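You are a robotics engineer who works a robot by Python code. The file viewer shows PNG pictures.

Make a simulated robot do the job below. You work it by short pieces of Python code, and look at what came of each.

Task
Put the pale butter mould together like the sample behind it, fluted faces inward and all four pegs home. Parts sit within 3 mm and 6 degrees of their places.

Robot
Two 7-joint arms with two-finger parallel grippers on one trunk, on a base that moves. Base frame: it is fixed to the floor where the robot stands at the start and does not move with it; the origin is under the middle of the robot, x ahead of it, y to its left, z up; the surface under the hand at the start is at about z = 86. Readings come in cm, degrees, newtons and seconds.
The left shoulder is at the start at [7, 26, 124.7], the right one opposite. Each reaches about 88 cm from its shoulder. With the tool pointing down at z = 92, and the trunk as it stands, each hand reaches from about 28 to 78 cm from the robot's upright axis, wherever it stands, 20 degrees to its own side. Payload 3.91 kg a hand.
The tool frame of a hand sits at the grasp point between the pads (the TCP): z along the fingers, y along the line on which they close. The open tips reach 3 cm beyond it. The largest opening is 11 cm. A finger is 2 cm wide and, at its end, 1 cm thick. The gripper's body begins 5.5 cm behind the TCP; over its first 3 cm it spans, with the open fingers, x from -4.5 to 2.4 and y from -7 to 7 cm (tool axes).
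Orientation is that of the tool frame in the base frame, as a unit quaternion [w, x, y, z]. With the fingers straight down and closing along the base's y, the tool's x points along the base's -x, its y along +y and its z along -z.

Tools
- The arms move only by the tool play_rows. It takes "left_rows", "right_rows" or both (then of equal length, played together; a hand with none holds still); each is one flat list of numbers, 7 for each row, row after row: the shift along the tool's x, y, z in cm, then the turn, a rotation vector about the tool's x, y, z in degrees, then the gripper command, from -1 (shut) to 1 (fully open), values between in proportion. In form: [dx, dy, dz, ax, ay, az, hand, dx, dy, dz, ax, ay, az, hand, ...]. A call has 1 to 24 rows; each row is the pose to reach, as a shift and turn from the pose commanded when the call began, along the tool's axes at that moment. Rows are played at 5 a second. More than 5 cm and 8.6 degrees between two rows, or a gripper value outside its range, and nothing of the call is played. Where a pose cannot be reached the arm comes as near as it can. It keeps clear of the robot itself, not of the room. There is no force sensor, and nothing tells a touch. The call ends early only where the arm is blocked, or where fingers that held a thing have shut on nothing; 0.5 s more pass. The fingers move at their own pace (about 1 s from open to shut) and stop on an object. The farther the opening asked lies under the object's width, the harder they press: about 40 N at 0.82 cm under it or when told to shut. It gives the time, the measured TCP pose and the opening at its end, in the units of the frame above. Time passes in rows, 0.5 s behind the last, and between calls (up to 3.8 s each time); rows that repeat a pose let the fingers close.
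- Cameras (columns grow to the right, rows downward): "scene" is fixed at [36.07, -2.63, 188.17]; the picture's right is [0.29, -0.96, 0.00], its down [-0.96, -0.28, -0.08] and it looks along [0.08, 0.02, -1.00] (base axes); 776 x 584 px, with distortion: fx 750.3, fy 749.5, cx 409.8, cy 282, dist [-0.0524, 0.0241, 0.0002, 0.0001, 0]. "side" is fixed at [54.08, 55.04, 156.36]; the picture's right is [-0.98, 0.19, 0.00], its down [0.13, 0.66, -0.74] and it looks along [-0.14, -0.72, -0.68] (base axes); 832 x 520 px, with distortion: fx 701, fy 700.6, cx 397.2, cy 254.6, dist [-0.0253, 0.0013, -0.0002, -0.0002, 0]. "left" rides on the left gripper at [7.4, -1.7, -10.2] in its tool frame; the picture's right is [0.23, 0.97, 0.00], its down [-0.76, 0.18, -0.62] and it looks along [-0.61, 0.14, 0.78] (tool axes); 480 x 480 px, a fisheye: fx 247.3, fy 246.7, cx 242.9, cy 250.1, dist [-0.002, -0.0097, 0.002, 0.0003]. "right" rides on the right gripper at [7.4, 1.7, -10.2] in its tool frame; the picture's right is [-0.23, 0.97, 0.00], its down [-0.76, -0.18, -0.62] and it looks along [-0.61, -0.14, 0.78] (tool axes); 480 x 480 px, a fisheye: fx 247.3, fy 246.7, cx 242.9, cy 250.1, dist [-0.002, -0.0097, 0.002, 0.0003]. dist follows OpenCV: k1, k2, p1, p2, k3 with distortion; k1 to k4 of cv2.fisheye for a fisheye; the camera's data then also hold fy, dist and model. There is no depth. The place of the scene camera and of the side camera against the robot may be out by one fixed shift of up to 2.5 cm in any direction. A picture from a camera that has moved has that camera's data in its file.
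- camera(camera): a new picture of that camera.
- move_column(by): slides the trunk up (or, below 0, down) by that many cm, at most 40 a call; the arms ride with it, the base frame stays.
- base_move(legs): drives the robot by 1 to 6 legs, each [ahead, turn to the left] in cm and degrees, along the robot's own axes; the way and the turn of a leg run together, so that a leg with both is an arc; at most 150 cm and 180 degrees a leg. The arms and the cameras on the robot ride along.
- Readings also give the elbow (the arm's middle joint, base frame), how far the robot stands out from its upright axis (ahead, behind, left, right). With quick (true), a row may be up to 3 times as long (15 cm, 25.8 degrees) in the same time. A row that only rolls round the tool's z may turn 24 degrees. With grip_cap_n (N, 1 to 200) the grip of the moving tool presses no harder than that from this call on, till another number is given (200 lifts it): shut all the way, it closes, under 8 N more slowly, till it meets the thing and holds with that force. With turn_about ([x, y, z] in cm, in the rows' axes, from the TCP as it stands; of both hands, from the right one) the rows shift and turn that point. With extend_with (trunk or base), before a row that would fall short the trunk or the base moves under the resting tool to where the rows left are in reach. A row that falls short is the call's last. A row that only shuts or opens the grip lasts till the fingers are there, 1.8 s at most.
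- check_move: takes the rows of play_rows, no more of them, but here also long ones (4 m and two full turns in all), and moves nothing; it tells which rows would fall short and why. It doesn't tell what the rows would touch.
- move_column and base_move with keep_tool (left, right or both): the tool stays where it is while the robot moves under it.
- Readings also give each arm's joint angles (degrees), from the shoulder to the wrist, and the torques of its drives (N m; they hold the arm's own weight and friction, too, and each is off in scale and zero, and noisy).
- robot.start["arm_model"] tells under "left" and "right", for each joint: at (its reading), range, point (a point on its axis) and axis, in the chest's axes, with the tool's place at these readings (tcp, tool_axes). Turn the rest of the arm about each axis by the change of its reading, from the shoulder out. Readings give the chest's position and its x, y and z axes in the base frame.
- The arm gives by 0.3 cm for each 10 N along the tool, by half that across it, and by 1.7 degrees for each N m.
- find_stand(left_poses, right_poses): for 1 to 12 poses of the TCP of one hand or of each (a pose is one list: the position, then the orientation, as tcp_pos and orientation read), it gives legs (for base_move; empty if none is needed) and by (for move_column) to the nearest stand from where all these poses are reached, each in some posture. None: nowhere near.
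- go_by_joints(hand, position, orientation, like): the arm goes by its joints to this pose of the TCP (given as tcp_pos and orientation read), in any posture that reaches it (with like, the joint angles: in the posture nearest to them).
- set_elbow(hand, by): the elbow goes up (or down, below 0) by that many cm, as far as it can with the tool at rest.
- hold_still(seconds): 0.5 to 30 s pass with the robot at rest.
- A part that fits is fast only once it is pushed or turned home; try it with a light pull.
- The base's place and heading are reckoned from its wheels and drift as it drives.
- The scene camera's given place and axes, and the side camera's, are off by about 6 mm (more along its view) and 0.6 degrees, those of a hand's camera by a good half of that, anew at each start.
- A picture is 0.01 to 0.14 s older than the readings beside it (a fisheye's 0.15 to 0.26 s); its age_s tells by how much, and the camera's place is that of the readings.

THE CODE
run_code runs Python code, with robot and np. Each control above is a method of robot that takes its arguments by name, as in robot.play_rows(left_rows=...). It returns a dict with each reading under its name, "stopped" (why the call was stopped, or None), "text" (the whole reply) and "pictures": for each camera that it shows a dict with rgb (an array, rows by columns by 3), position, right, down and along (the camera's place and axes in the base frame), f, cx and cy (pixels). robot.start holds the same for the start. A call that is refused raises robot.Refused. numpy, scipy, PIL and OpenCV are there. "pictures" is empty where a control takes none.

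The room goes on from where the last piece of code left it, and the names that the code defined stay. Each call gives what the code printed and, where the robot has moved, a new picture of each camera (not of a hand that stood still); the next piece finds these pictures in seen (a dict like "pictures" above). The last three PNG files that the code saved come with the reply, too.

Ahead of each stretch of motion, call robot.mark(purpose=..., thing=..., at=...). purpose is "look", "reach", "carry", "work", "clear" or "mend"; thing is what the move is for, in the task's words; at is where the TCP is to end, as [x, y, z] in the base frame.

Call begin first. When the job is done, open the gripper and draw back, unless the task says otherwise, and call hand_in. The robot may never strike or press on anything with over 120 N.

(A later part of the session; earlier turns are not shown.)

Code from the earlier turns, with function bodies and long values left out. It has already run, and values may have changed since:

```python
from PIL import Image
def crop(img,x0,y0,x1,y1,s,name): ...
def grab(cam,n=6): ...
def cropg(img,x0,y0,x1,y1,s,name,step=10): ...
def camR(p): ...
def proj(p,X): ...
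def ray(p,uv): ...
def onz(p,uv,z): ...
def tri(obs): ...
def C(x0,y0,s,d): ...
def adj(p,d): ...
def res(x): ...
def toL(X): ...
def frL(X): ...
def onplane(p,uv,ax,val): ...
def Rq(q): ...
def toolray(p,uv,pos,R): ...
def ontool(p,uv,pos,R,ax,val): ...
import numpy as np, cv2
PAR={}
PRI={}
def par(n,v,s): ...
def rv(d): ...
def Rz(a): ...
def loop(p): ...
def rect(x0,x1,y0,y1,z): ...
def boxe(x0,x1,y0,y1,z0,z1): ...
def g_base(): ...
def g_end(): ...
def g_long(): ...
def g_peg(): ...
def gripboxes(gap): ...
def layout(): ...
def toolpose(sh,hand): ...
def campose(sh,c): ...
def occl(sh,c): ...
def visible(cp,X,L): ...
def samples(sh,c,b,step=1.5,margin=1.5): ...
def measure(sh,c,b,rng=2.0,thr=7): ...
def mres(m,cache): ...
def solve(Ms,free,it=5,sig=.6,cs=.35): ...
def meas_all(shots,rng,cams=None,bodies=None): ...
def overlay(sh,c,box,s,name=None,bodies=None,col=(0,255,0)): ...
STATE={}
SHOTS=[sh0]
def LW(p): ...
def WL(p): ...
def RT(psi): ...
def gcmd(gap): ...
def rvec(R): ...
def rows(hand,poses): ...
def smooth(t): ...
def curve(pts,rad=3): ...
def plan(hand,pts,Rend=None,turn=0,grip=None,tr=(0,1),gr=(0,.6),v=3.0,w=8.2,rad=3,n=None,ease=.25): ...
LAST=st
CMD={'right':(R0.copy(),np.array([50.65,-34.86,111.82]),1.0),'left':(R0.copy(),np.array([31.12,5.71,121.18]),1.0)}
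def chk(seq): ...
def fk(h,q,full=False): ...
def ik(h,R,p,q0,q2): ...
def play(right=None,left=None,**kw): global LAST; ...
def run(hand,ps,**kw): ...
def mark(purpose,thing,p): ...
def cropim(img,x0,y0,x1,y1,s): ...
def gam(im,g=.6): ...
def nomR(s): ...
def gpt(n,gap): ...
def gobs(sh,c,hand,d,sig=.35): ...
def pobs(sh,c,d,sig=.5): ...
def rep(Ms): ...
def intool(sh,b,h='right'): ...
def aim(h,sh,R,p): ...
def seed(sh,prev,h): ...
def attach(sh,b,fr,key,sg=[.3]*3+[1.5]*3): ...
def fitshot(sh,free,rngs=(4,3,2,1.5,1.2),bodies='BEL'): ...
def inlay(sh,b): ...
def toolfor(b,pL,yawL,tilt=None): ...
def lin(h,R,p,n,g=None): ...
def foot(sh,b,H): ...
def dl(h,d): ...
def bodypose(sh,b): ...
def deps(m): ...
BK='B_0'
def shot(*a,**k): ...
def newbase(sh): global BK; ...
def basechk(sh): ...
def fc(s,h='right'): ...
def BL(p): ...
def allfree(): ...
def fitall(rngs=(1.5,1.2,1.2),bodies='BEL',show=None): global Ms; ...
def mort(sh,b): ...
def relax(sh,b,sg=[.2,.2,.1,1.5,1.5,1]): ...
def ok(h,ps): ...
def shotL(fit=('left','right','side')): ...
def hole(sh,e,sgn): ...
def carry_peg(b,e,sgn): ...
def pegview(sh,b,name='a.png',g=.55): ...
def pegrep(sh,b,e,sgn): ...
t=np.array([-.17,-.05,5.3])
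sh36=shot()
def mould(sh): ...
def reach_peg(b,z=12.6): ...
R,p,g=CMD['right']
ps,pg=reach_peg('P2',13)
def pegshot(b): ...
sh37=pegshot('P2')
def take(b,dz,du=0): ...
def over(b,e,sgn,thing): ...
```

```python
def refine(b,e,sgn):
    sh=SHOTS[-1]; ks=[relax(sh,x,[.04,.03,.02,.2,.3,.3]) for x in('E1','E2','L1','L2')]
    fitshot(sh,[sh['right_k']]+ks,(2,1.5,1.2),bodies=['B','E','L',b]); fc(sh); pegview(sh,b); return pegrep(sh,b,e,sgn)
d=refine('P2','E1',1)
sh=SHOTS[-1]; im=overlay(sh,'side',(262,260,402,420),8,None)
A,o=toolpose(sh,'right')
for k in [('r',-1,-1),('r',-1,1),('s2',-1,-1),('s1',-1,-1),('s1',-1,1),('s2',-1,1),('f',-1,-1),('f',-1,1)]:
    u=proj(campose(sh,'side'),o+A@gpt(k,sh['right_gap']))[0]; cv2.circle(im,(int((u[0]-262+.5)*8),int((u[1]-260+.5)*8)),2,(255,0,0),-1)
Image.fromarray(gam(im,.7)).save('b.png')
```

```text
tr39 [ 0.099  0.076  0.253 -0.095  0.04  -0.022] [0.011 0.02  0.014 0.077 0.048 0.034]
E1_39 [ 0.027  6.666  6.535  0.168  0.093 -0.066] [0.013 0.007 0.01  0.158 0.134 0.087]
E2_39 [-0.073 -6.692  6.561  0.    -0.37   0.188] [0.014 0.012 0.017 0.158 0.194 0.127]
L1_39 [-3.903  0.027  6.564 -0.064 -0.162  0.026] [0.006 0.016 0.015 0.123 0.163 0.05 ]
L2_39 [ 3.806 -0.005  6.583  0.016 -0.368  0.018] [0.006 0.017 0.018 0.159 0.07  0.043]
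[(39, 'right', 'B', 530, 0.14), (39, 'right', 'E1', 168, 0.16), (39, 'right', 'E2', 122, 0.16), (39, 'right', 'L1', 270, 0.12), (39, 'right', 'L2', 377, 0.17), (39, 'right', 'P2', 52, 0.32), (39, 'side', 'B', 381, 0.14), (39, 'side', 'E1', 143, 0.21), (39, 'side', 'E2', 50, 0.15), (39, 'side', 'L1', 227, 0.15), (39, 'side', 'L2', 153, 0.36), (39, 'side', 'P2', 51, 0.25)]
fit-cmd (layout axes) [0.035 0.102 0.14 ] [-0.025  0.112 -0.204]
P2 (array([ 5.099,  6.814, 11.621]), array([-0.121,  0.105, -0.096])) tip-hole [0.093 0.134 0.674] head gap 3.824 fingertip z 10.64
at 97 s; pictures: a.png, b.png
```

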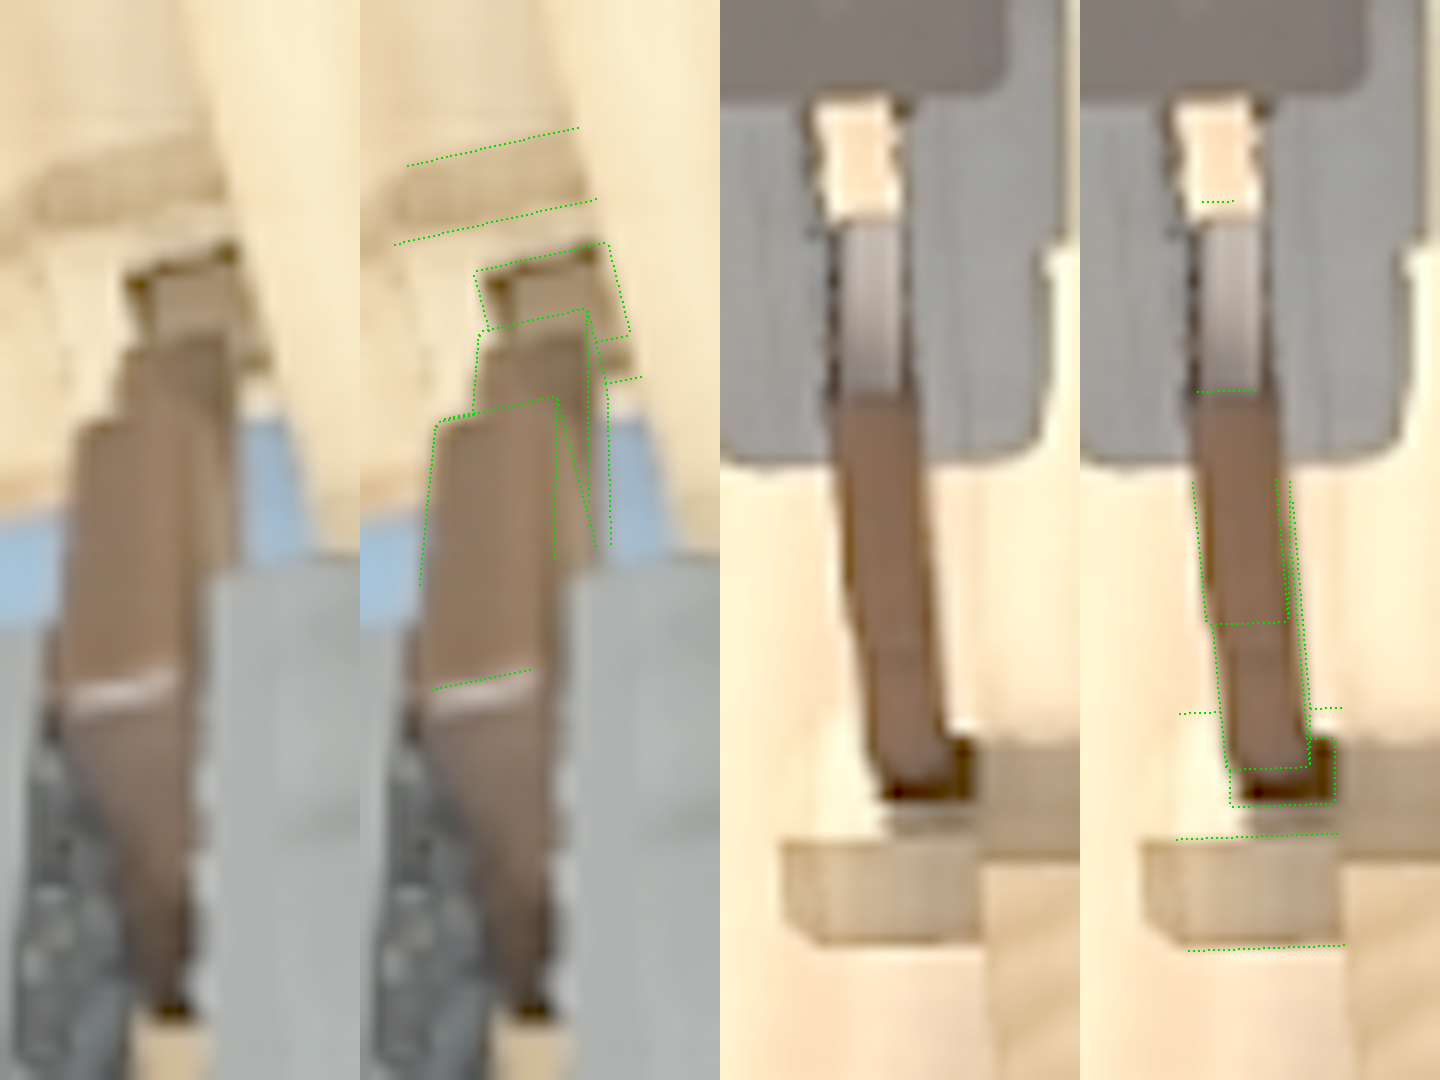

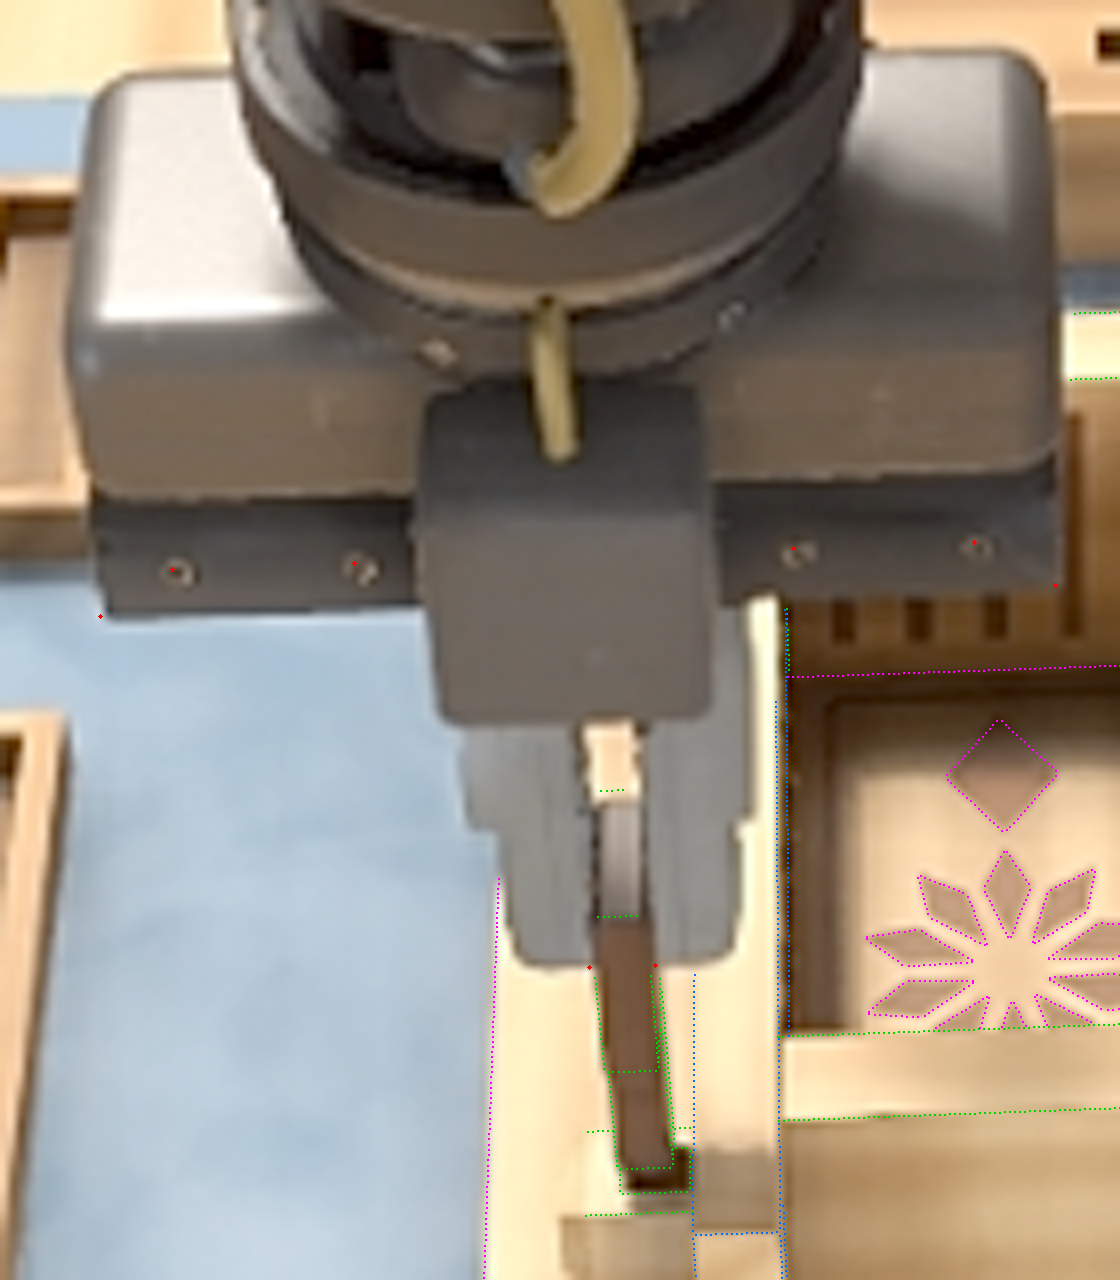

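```python
def step(b,e,sgn,moves):
    prev=SHOTS[-1]; R,p,g=CMD['right']; run('right',[(R,dl('right',m),g) for m in moves])
    sh=shot(); seed(sh,prev,'right'); fitshot(sh,[sh['right_k']],(4,3,2,1.5,1.2),bodies='BEL'); fc(sh); pegview(sh,b); return pegrep(sh,b,e,sgn)
d=step('P2','E1',1,[[-.05,-.085,-.18],[-.05,-.085,-.42]])
```

```text
right t 97.5 tcpL [ 5.078  6.639 13.048] err [ 0.062 -0.033 -0.034] [ 0.087  0.075 -0.181] gap 0.68 
  q [108.4, -17.6, -115.7, 68.2, -66.6, 27.7, 96.0] tau [22.06, 6.01, 3.53, 0.74, 0.08, -0.29, 0.15] chest [0.01, -0.03, 124.54] fk-cmd [-0.028  0.039  0.05 ]
tr40 [-0.006  0.069  0.086 -0.109  0.065 -0.029] [0.006 0.012 0.009 0.054 0.031 0.022]
[(40, 'right', 'B', 536, 0.14), (40, 'right', 'E1', 167, 0.15), (40, 'right', 'E2', 126, 0.15), (40, 'right', 'L1', 273, 0.1), (40, 'right', 'L2', 373, 0.25), (40, 'side', 'B', 378, 0.14), (40, 'side', 'E1', 139, 0.21), (40, 'side', 'E2', 48, 0.15), (40, 'side', 'L1', 221, 0.15), (40, 'side', 'L2', 136, 0.27)]
fit-cmd (layout axes) [0.05  0.044 0.053] [-0.042  0.135 -0.211]
P2 (array([ 5.063,  6.671, 11.113]), array([-0.138,  0.127, -0.103])) tip-hole [ 0.055 -0.011  0.167] head gap 3.317 fingertip z 10.13
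at 98 s; pictures: scene, right, side, a.png
```

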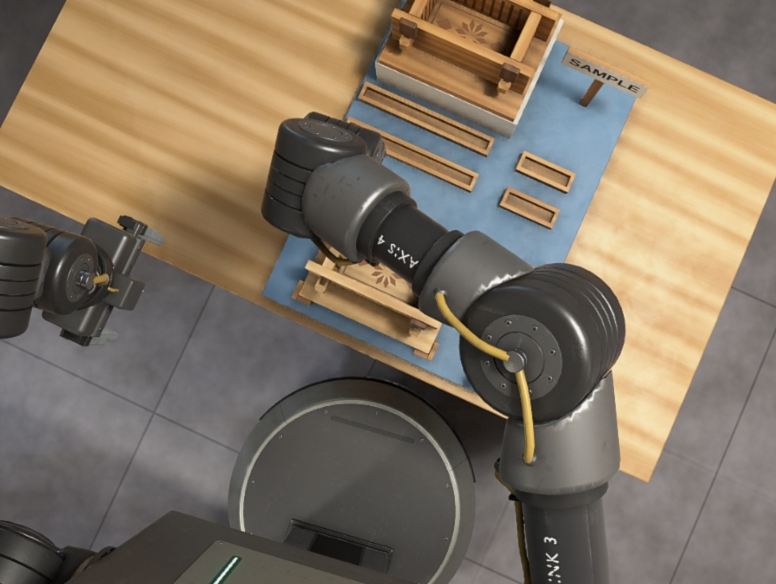

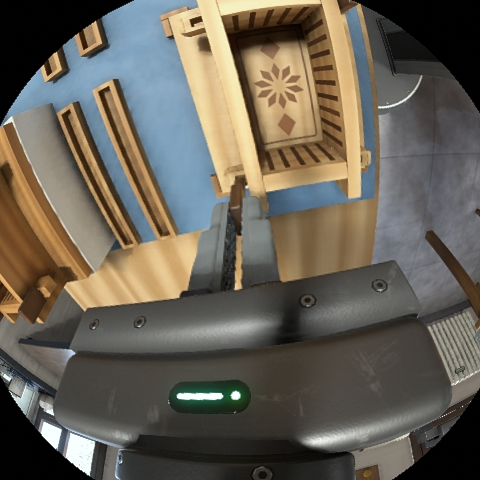

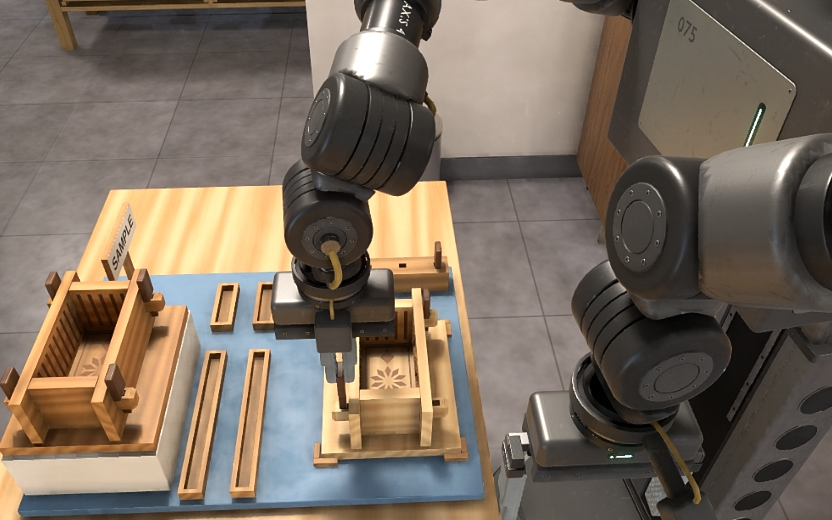

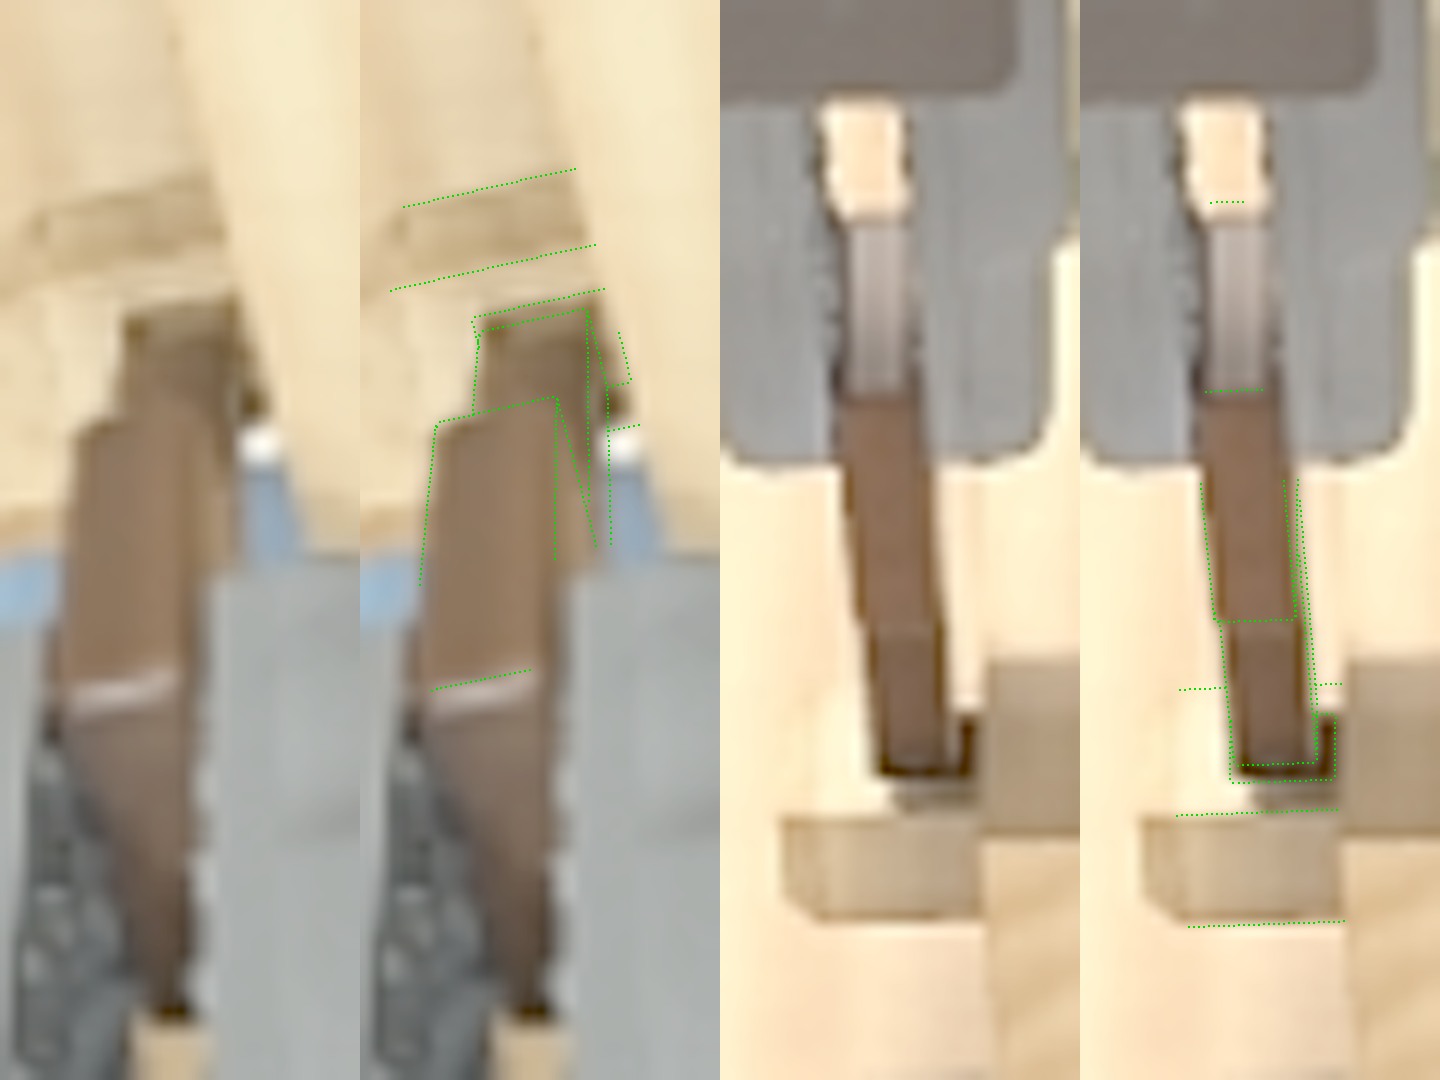

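```python
def zlag():
    sh=SHOTS[-1]; return toolpose(sh,'right')[1][2]-sh['cmd_right'][1][2]
def insert(b,e,sgn,du,dv,thing):
    mark('work',thing,CMD['right'][1]-[0,0,3.4]); z0=zlag()
    d=step(b,e,sgn,[[du,dv,-z] for z in(.08,.3,.6,.95)])
    if zlag()-z0>.22 or d[2]>-.45: print('not entered'); return d
    gap=d[2]+PAR['sP'][5]-PAR['sP'][2]-.04; du,dv=np.clip(-d[:2]*.5,-.04,.04)
    return step(b,e,sgn,[[du,dv,-z] for z in(.35,gap*.4,gap*.65,gap-.35,gap-.05,gap+.08)])
d=insert('P2','E1',1,-.06,.02,'second peg, push it home in the far left tenon')
```

```text
right t 98.6 tcpL [ 5.081  6.62  12.198] err [ 0.119 -0.082  0.066] [ 0.087  0.075 -0.181] gap 0.68 
  q [107.4, -17.7, -116.0, 68.1, -66.3, 26.8, 96.0] tau [22.64, 5.32, 3.57, 0.58, 0.07, -0.28, 0.08] chest [-0.01, -0.04, 124.54] fk-cmd [0.014 0.017 0.119]
tr41 [-0.067  0.1    0.074 -0.115  0.063 -0.025] [0.005 0.011 0.009 0.055 0.03  0.022]
[(41, 'right', 'B', 565, 0.13), (41, 'right', 'E1', 172, 0.17), (41, 'right', 'E2', 99, 0.15), (41, 'right', 'L1', 277, 0.11), (41, 'right', 'L2', 372, 0.33), (41, 'side', 'B', 374, 0.13), (41, 'side', 'E1', 134, 0.23), (41, 'side', 'E2', 35, 0.14), (41, 'side', 'L1', 209, 0.14), (41, 'side', 'L2', 131, 0.25)]
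fit-cmd (layout axes) [0.049 0.026 0.141] [-0.048  0.132 -0.207]
P2 (array([ 5.002,  6.672, 10.251]), array([-0.144,  0.124, -0.099])) tip-hole [-0.007 -0.01  -0.695] head gap 2.455 fingertip z 9.27
right t 100.0 tcpL [ 5.031  6.683 10.068] err [ 0.075 -0.016  0.431] [-0.098 -0.237 -0.256] gap 0.68 
  q [104.9, -18.0, -117.0, 67.4, -65.4, 24.8, 96.0] tau [16.41, 1.97, 2.71, 1.78, 0.32, 0.05, 0.1] chest [0.04, -0.05, 124.71] fk-cmd [0.11  0.004 0.423]
tr42 [-0.097  0.01  -0.184 -0.006 -0.403  0.001] [0.005 0.01  0.009 0.058 0.032 0.023]
[(42, 'right', 'B', 507, 0.17), (42, 'right', 'E1', 171, 0.17), (42, 'right', 'E2', 61, 0.38), (42, 'right', 'L1', 295, 0.19), (42, 'right', 'L2', 342, 0.4), (42, 'side', 'B', 336, 0.13), (42, 'side', 'E1', 131, 0.3), (42, 'side', 'E2', 16, 0.12), (42, 'side', 'L1', 193, 0.13), (42, 'side', 'L2', 89, 0.33)]
fit-cmd (layout axes) [-0.021 -0.01   0.247] [-0.009 -0.647 -0.255]
P2 (array([4.963, 6.643, 7.863]), array([-0.106, -0.655, -0.148])) tip-hole [ 0.042 -0.035 -3.083] head gap 0.067 fingertip z 6.88
at 100 s; pictures: scene, right, side, a.png
```

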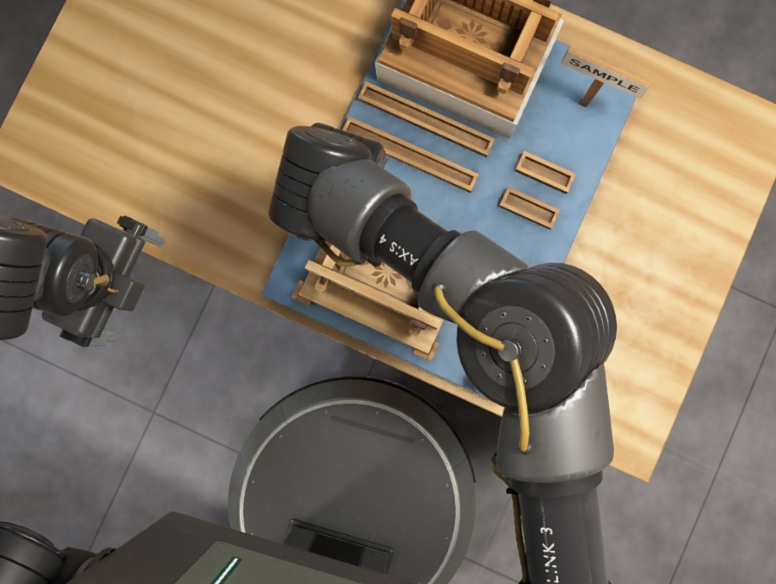

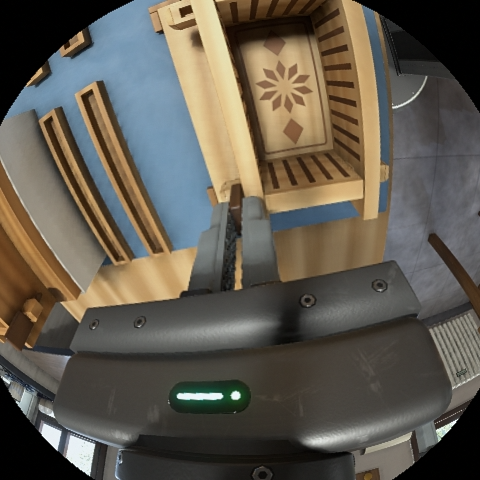

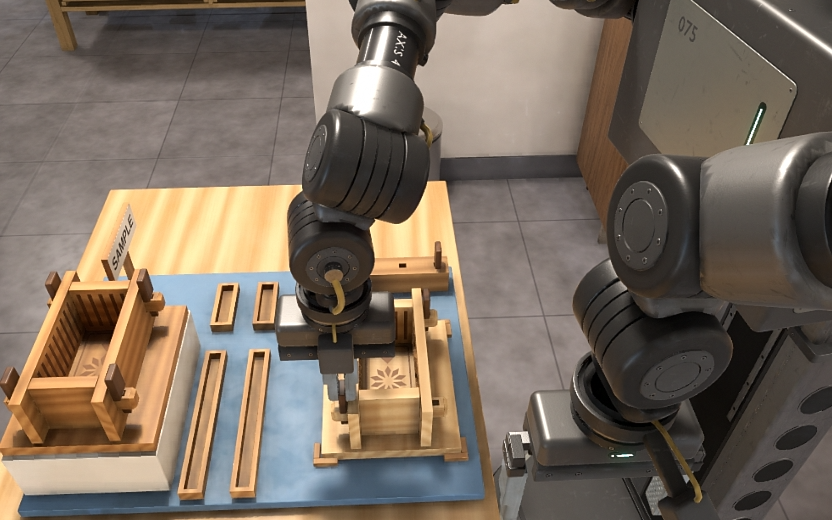

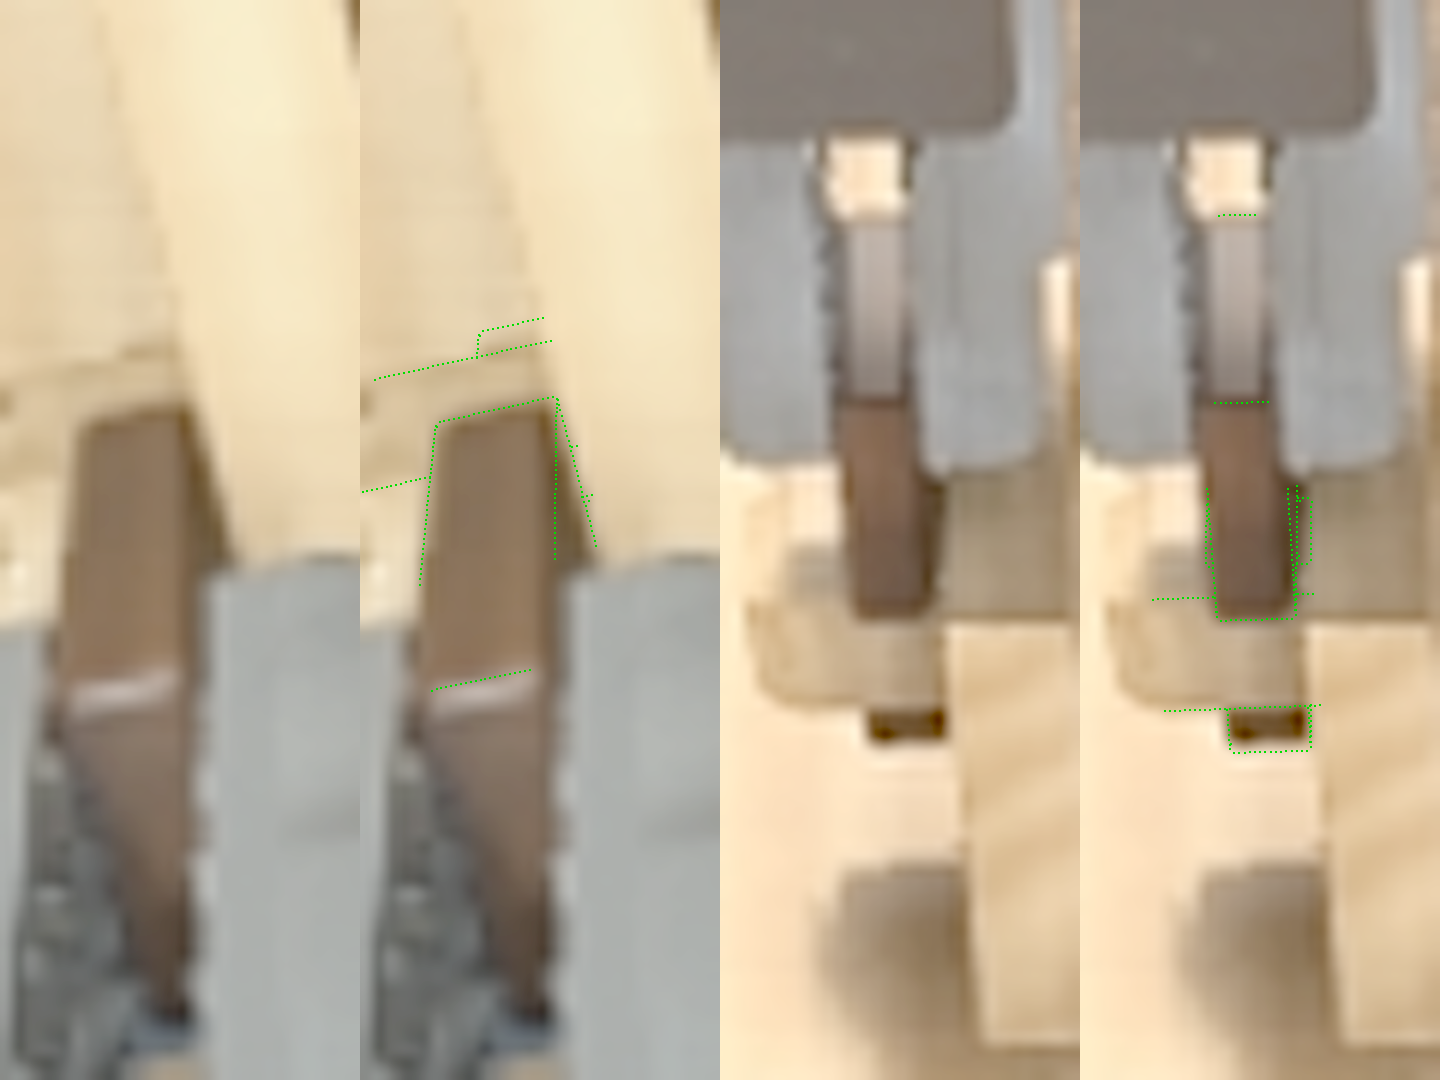

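```python
def letgo(b,thing,up=.25):
    sh=SHOTS[-1]; old=sh['state'][b]; attach(sh,b,'L',b+'_a',[.1,.1,.1,1,1,2]); sh['state'][b]=old
    R,p,g=CMD['right']; p1=p+[0,0,up]; mark('clear',thing,p1+[0,0,2.5]); run('right',[(R,p1,g),(R,p1,gcmd(2.4))])
def boxcheck(sh,pegs):
    sh['use']=['right','side','scene']; fitshot(sh,[relax(sh,b,[.15,.1,.03,.4,.4,.5]) for b in('E1','E2','L1','L2')]+[newbase(sh)]+[STATE[p][1] for p in pegs],(2,1.5,1.2),bodies=['B','E','L']+pegs); mort(sh,'L2'); mort(sh,'L1')
    overlay(sh,'right',(40,40,440,320),3,'a.png');overlay(sh,'side',(310,220,470,465),5,'b.png');
letgo('P2','second peg')
ps,pg=reach_peg('P4',13); ps=ps[:-3]+[(A,p+[0,0,.15],g) for A,p,g in ps[-3:]]; print([np.round(WL(x[1]),1) for x in ps]); ok('right',ps)
mark('reach','third peg',ps[-1][1]); run('right',ps)
sh=pegshot('P4'); boxcheck(sh,['P3','P2'])
```

```text
right t 100.9 tcpL [5.079 6.771 9.798] err [ 0.135  0.064 -0.089] [-0.063  0.248 -0.256] gap 2.37 
  q [104.7, -18.2, -117.2, 67.0, -65.5, 25.1, 95.8] tau [22.12, 5.07, 3.63, 1.27, 0.01, -0.16, 0.11] chest [0.11, 0.04, 124.64] fk-cmd [ 0.078 -0.005  0.007]
[array([ 5. ,  6.7, 10.6]), array([ 4.7,  6.3, 12.6]), array([ 3.5,  3.8, 13. ]), array([ 2.2,  1.3, 12.9]), array([ 1. , -1.2, 12.9]), array([-0.3, -3.7, 12.9]), array([-1.5, -6.2, 12.8]), array([-2.8, -8.7, 12.8]), array([ -4.1, -11.2,  12.8]), array([ -5.3, -13.7,  12.8]), array([ -6.6, -16.3,  12.7]), array([ -7.5, -17.9,  10.9]), array([ -7.5, -17.9,   8.8]), array([ -7.5, -17.9,   8.3]), array([ -7.5, -17.9,   7.7]), array([ -7.5, -17.9,   7.6])]
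16 every row is in reach
right t 104.5 tcpL [ -7.603 -17.954   7.368] err [-0.123 -0.047 -0.202] [ 0.087  0.075 -0.156] gap 2.37 
  q [104.1, 16.0, -113.7, 134.2, -66.5, -3.5, 123.1] tau [18.63, 1.37, 4.12, 2.86, -0.03, -0.04, 0.04] chest [0.14, 0.05, 124.67] fk-cmd [-0.088  0.006 -0.063]
tr43 [-0.007  0.06   0.092 -0.237 -0.036  0.063] [0.022 0.027 0.028 0.093 0.107 0.09 ]
P4_0 [ -7.49  -17.97    5.595  -0.067   0.068  -0.425] [0.019 0.031 0.035 0.281 0.245 0.629]
[(43, 'right', 'B', 56, 0.19), (43, 'right', 'L1', 9, 0.23), (43, 'right', 'L2', 22, 0.16), (43, 'right', 'P1', 84, 0.14), (43, 'right', 'P4', 76, 0.5), (43, 'side', 'B', 412, 0.14), (43, 'side', 'E1', 132, 0.22), (43, 'side', 'E2', 135, 0.15), (43, 'side', 'L1', 227, 0.17), (43, 'side', 'L2', 280, 0.21), (43, 'side', 'P1', 35, 0.3), (43, 'side', 'P2', 64, 0.63), (43, 'side', 'P3', 40, 0.46), (43, 'side', 'P4', 35, 0.27)]
fit-cmd (layout axes) [-0.131 -0.006 -0.109] [-0.155  0.016 -0.094]
(array([[ 0.006, -1.   ,  0.002],
       [-1.   , -0.006, -0.001],
       [ 0.001, -0.002, -1.   ]]), array([ 0.068, -0.129,  1.865]))
E1_43 [0.039 6.657 6.527 0.225 0.093 0.089] [0.021 0.008 0.014 0.264 0.228 0.148]
E2_43 [-0.088 -6.678  6.568  0.11  -0.216 -0.024] [0.019 0.009 0.014 0.287 0.206 0.168]
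L1_43 [-3.906  0.027  6.572 -0.198 -0.012  0.026] [0.005 0.02  0.021 0.183 0.099 0.038]
L2_43 [ 3.811 -0.007  6.581 -0.141 -0.02  -0.15 ] [0.005 0.018 0.022 0.178 0.095 0.042]
B_s43 [-0.07  -0.002  0.114] [0.004 0.004 0.037]
P3_a [-4.891 -6.683  7.994 -0.204  1.816  0.585] [0.015 0.063 0.091 0.889 0.485 0.858]
P2_a [ 4.944  6.631  7.934 -0.224  0.895 -1.784] [0.014 0.036 0.054 0.521 0.444 0.764]
[(43, 'right', 'B', 56, 0.18), (43, 'right', 'L1', 16, 0.45), (43, 'right', 'L2', 22, 0.27), (43, 'side', 'B', 409, 0.14), (43, 'side', 'E1', 120, 0.21), (43, 'side', 'E2', 134, 0.14), (43, 'side', 'L1', 259, 0.16), (43, 'side', 'L2', 266, 0.18), (43, 'side', 'P2', 62, 0.35), (43, 'side', 'P3', 51, 0.38), (43, 'scene', 'B', 541, 0.08), (43, 'scene', 'E1', 92, 0.11), (43, 'scene', 'E2', 93, 0.14), (43, 'scene', 'L1', 223, 0.21), (43, 'scene', 'L2', 232, 0.13), (43, 'scene', 'P2', 22, 0.08), (43, 'scene', 'P3', 23, 0.23)]
E1 mortise [3.83  6.675 3.717] tenon [6.035 6.678 3.666] diff [-2.205 -0.002  0.051] bottom z -0.025 gap to shoulder -0.034
E2 mortise [ 3.795 -6.703  3.75 ] tenon [ 5.923 -6.675  3.74 ] diff [-2.128 -0.028  0.01 ] bottom z 0.02 gap to shoulder 0.042
E2 mortise [-3.903 -6.672  3.747] tenon [-6.077 -6.67   3.695] diff [ 2.174 -0.002  0.053] bottom z 0.02 gap to shoulder -0.003
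E1 mortise [-3.909  6.707  3.701] tenon [-5.965  6.659  3.686] diff [2.057 0.048 0.015] bottom z -0.044 gap to shoulder 0.114
at 105 s; pictures: scene, right, side, a.png, b.png
```

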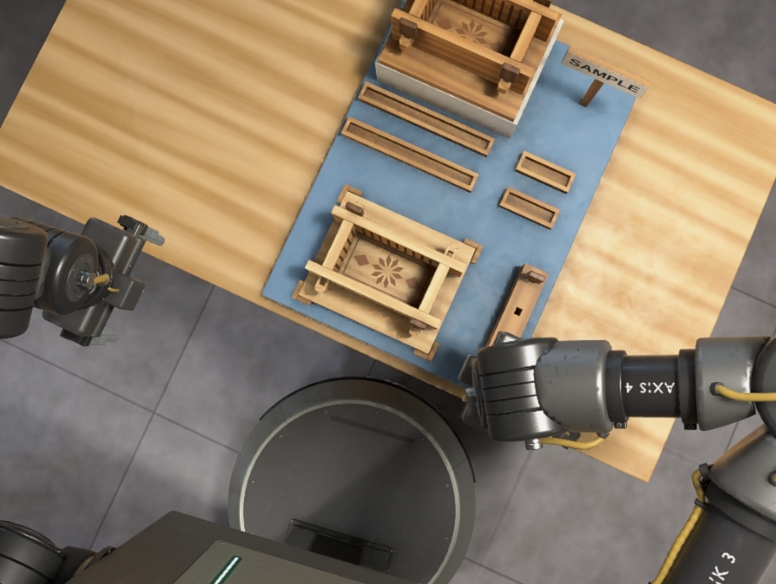

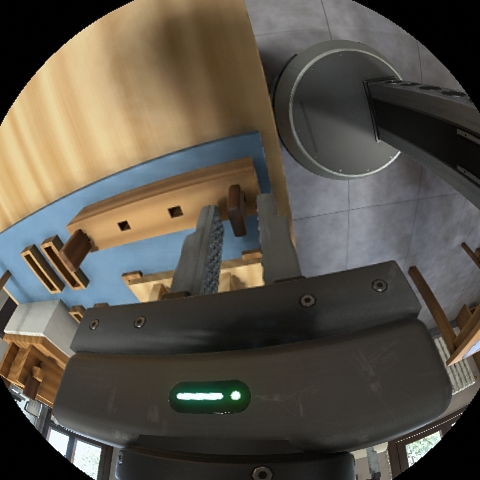

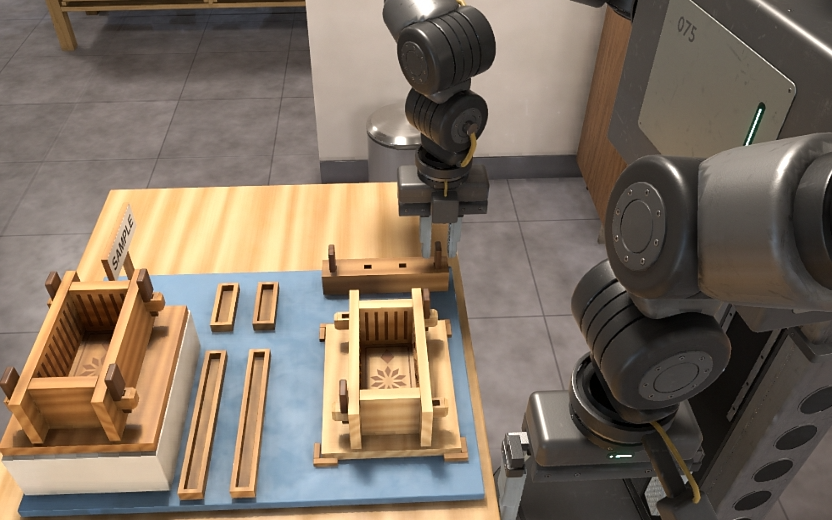

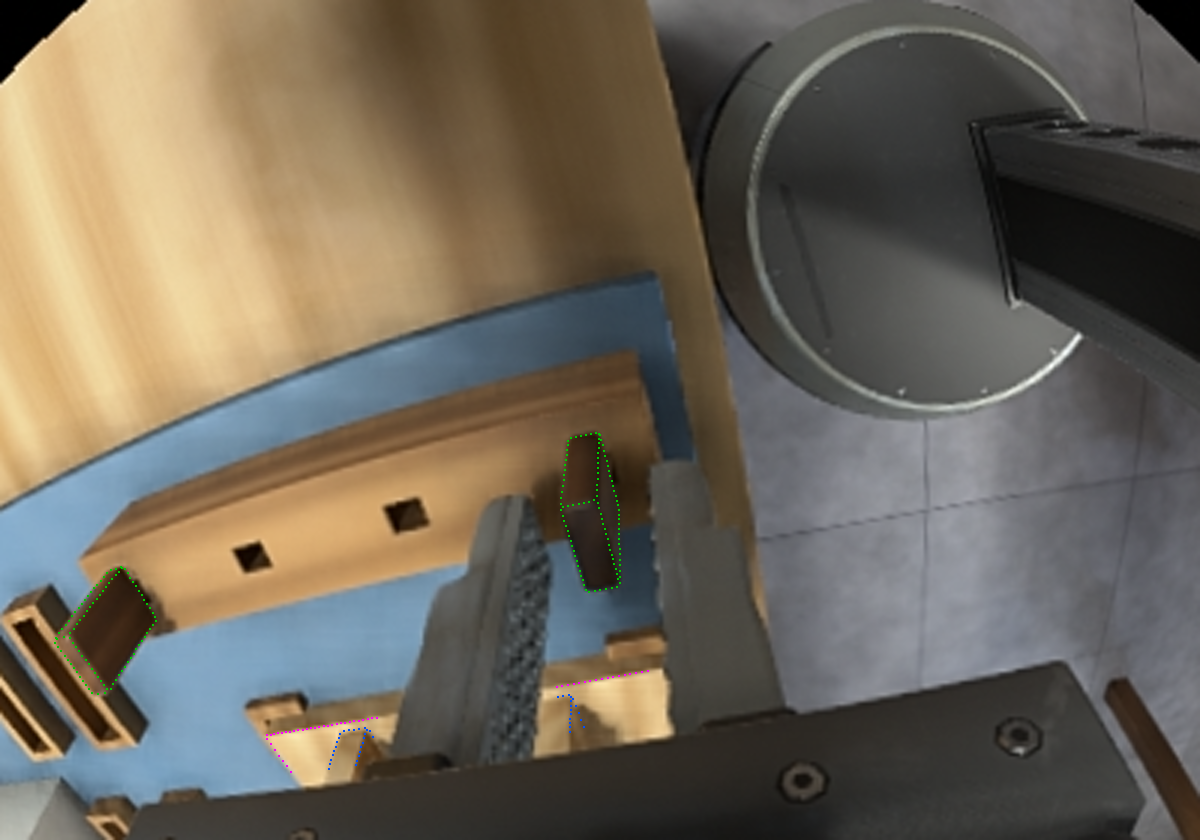

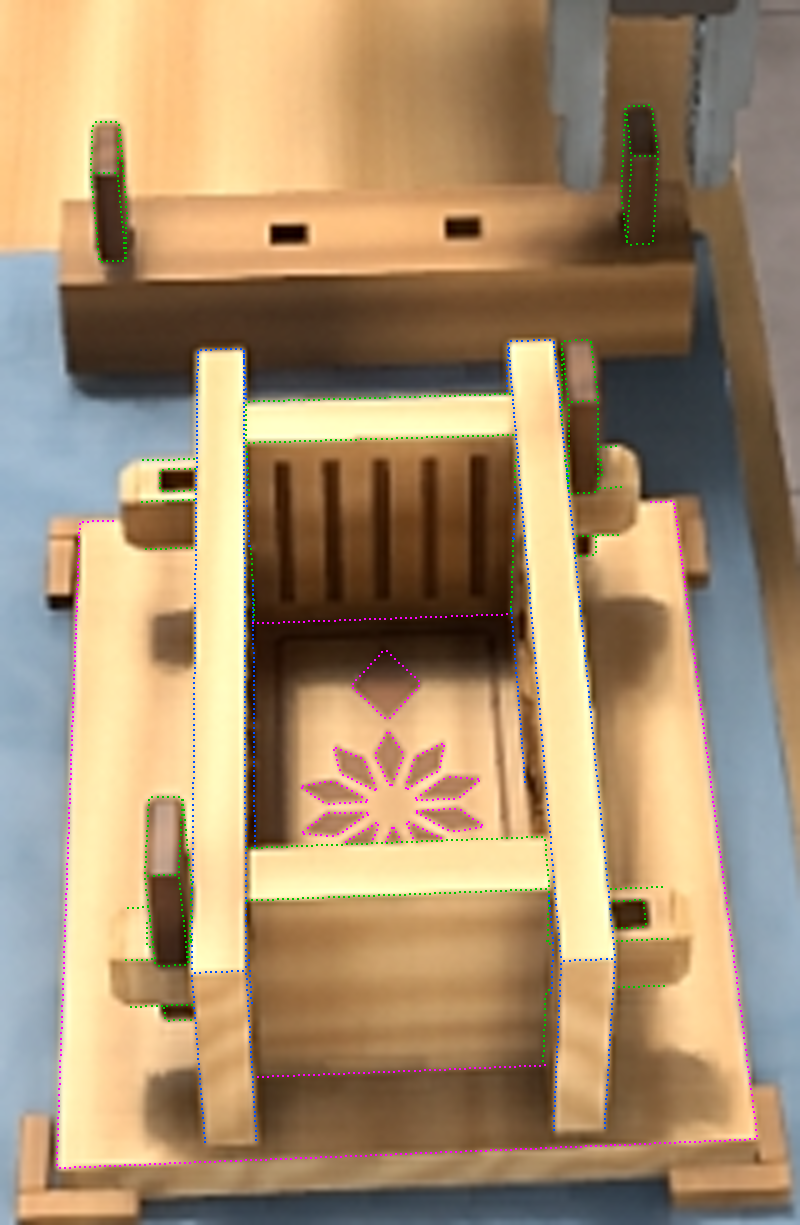

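```python
take('P4',.1,.07)
d=over('P4','E1',-1,'third peg, to the near left tenon hole')
```

```text
right t 106.0 tcpL [ -7.388 -17.832   7.448] err [ 0.038  0.053 -0.222] [ 0.173  0.15  -0.156] gap 0.68 
  q [104.2, 16.2, -113.6, 133.9, -66.5, -3.2, 122.7] tau [18.86, 1.03, 4.03, 3.21, -0.03, -0.25, 0.06] chest [0.12, 0.03, 124.67] fk-cmd [ 0.022  0.013 -0.068]
tr44 [ 0.022 -0.078  0.071 -0.296  0.03   0.174] [0.045 0.034 0.039 0.104 0.15  0.136]
[(44, 'right', 'B', 55, 0.16), (44, 'right', 'L2', 26, 0.17), (44, 'right', 'P1', 85, 0.16), (44, 'side', 'B', 410, 0.14), (44, 'side', 'E1', 124, 0.21), (44, 'side', 'E2', 129, 0.14), (44, 'side', 'L1', 253, 0.16), (44, 'side', 'L2', 262, 0.19), (44, 'side', 'P1', 35, 0.3), (44, 'side', 'P2', 62, 0.34), (44, 'side', 'P3', 49, 0.39)]
from rack pose [0.059 0.129 1.924]
tr44 [ 0.035 -0.081  0.063 -0.28   0.037  0.197] [0.035 0.033 0.035 0.096 0.146 0.122]
P4_g [ 0.088 -0.005  1.927  0.004  0.04   0.001] [0.028 0.013 0.059 0.144 0.287 0.149]
[(44, 'right', 'B', 55, 0.16), (44, 'right', 'L2', 27, 0.2), (44, 'right', 'P1', 86, 0.15), (44, 'right', 'P4', 29, 0.28), (44, 'side', 'B', 410, 0.14), (44, 'side', 'E1', 124, 0.21), (44, 'side', 'E2', 129, 0.14), (44, 'side', 'L1', 253, 0.16), (44, 'side', 'L2', 262, 0.19), (44, 'side', 'P1', 35, 0.3), (44, 'side', 'P2', 62, 0.34), (44, 'side', 'P3', 49, 0.39), (44, 'side', 'P4', 15, 0.57)]
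fit-cmd (layout axes) [ 0.076 -0.016 -0.159] [-0.133  0.17   0.04 ]
(array([ -7.343, -17.999,   5.584]), array([-0.173,  0.165,  0.04 ]))
hole [-4.934  6.657  4.554] target [-5.014  6.795 13.431]
[array([ -7.4, -17.9,   8.4]), array([ -7.4, -17.9,  10.5]), array([ -7.4, -17.9,  13.3]), array([ -7.3, -16.8,  15.7]), array([ -7.1, -14.1,  16.2]), array([ -6.9, -11.2,  16.2]), array([-6.7, -8.4, 16.2]), array([-6.5, -5.6, 16.2]), array([-6.3, -2.8, 16.2]), array([-6. , -0. , 16.2]), array([-5.8,  2.8, 16.2]), array([-5.6,  5.6, 16.1]), array([-5.3,  6.8, 14.7]), array([-5.1,  6.8, 14. ]), array([-5. ,  6.8, 13.6]), array([-5. ,  6.8, 13.4])]
16 every row is in reach
right t 109.7 tcpL [-4.94   6.856 13.468] err [0.083 0.049 0.037] [ 0.087  0.075 -0.256] gap 0.68 
  q [110.5, -16.7, -107.6, 89.5, -66.4, 19.8, 115.8] tau [20.0, 6.54, 4.48, 1.32, -0.03, -0.1, 0.1] chest [-0.07, -0.05, 124.84] fk-cmd [-0.019  0.07  -0.047]
tr45 [-0.044  0.022 -0.075 -0.152  0.086  0.026] [0.008 0.012 0.009 0.057 0.037 0.028]
[(45, 'right', 'B', 406, 0.14), (45, 'right', 'E1', 132, 0.16), (45, 'right', 'E2', 168, 0.2), (45, 'right', 'L1', 285, 0.16), (45, 'right', 'L2', 342, 0.1), (45, 'side', 'B', 371, 0.14), (45, 'side', 'E1', 114, 0.21), (45, 'side', 'E2', 69, 0.12), (45, 'side', 'L1', 143, 0.15), (45, 'side', 'L2', 262, 0.19)]
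fit-cmd (layout axes) [ 0.028  0.076 -0.038] [-0.088  0.149 -0.23 ]
P4 (array([-4.987,  6.78 , 11.466]), array([-0.128,  0.145, -0.131])) tip-hole [-0.069  0.109  0.512] head gap 3.662 fingertip z 10.39
at 110 s; pictures: scene, right, side, a.png
```

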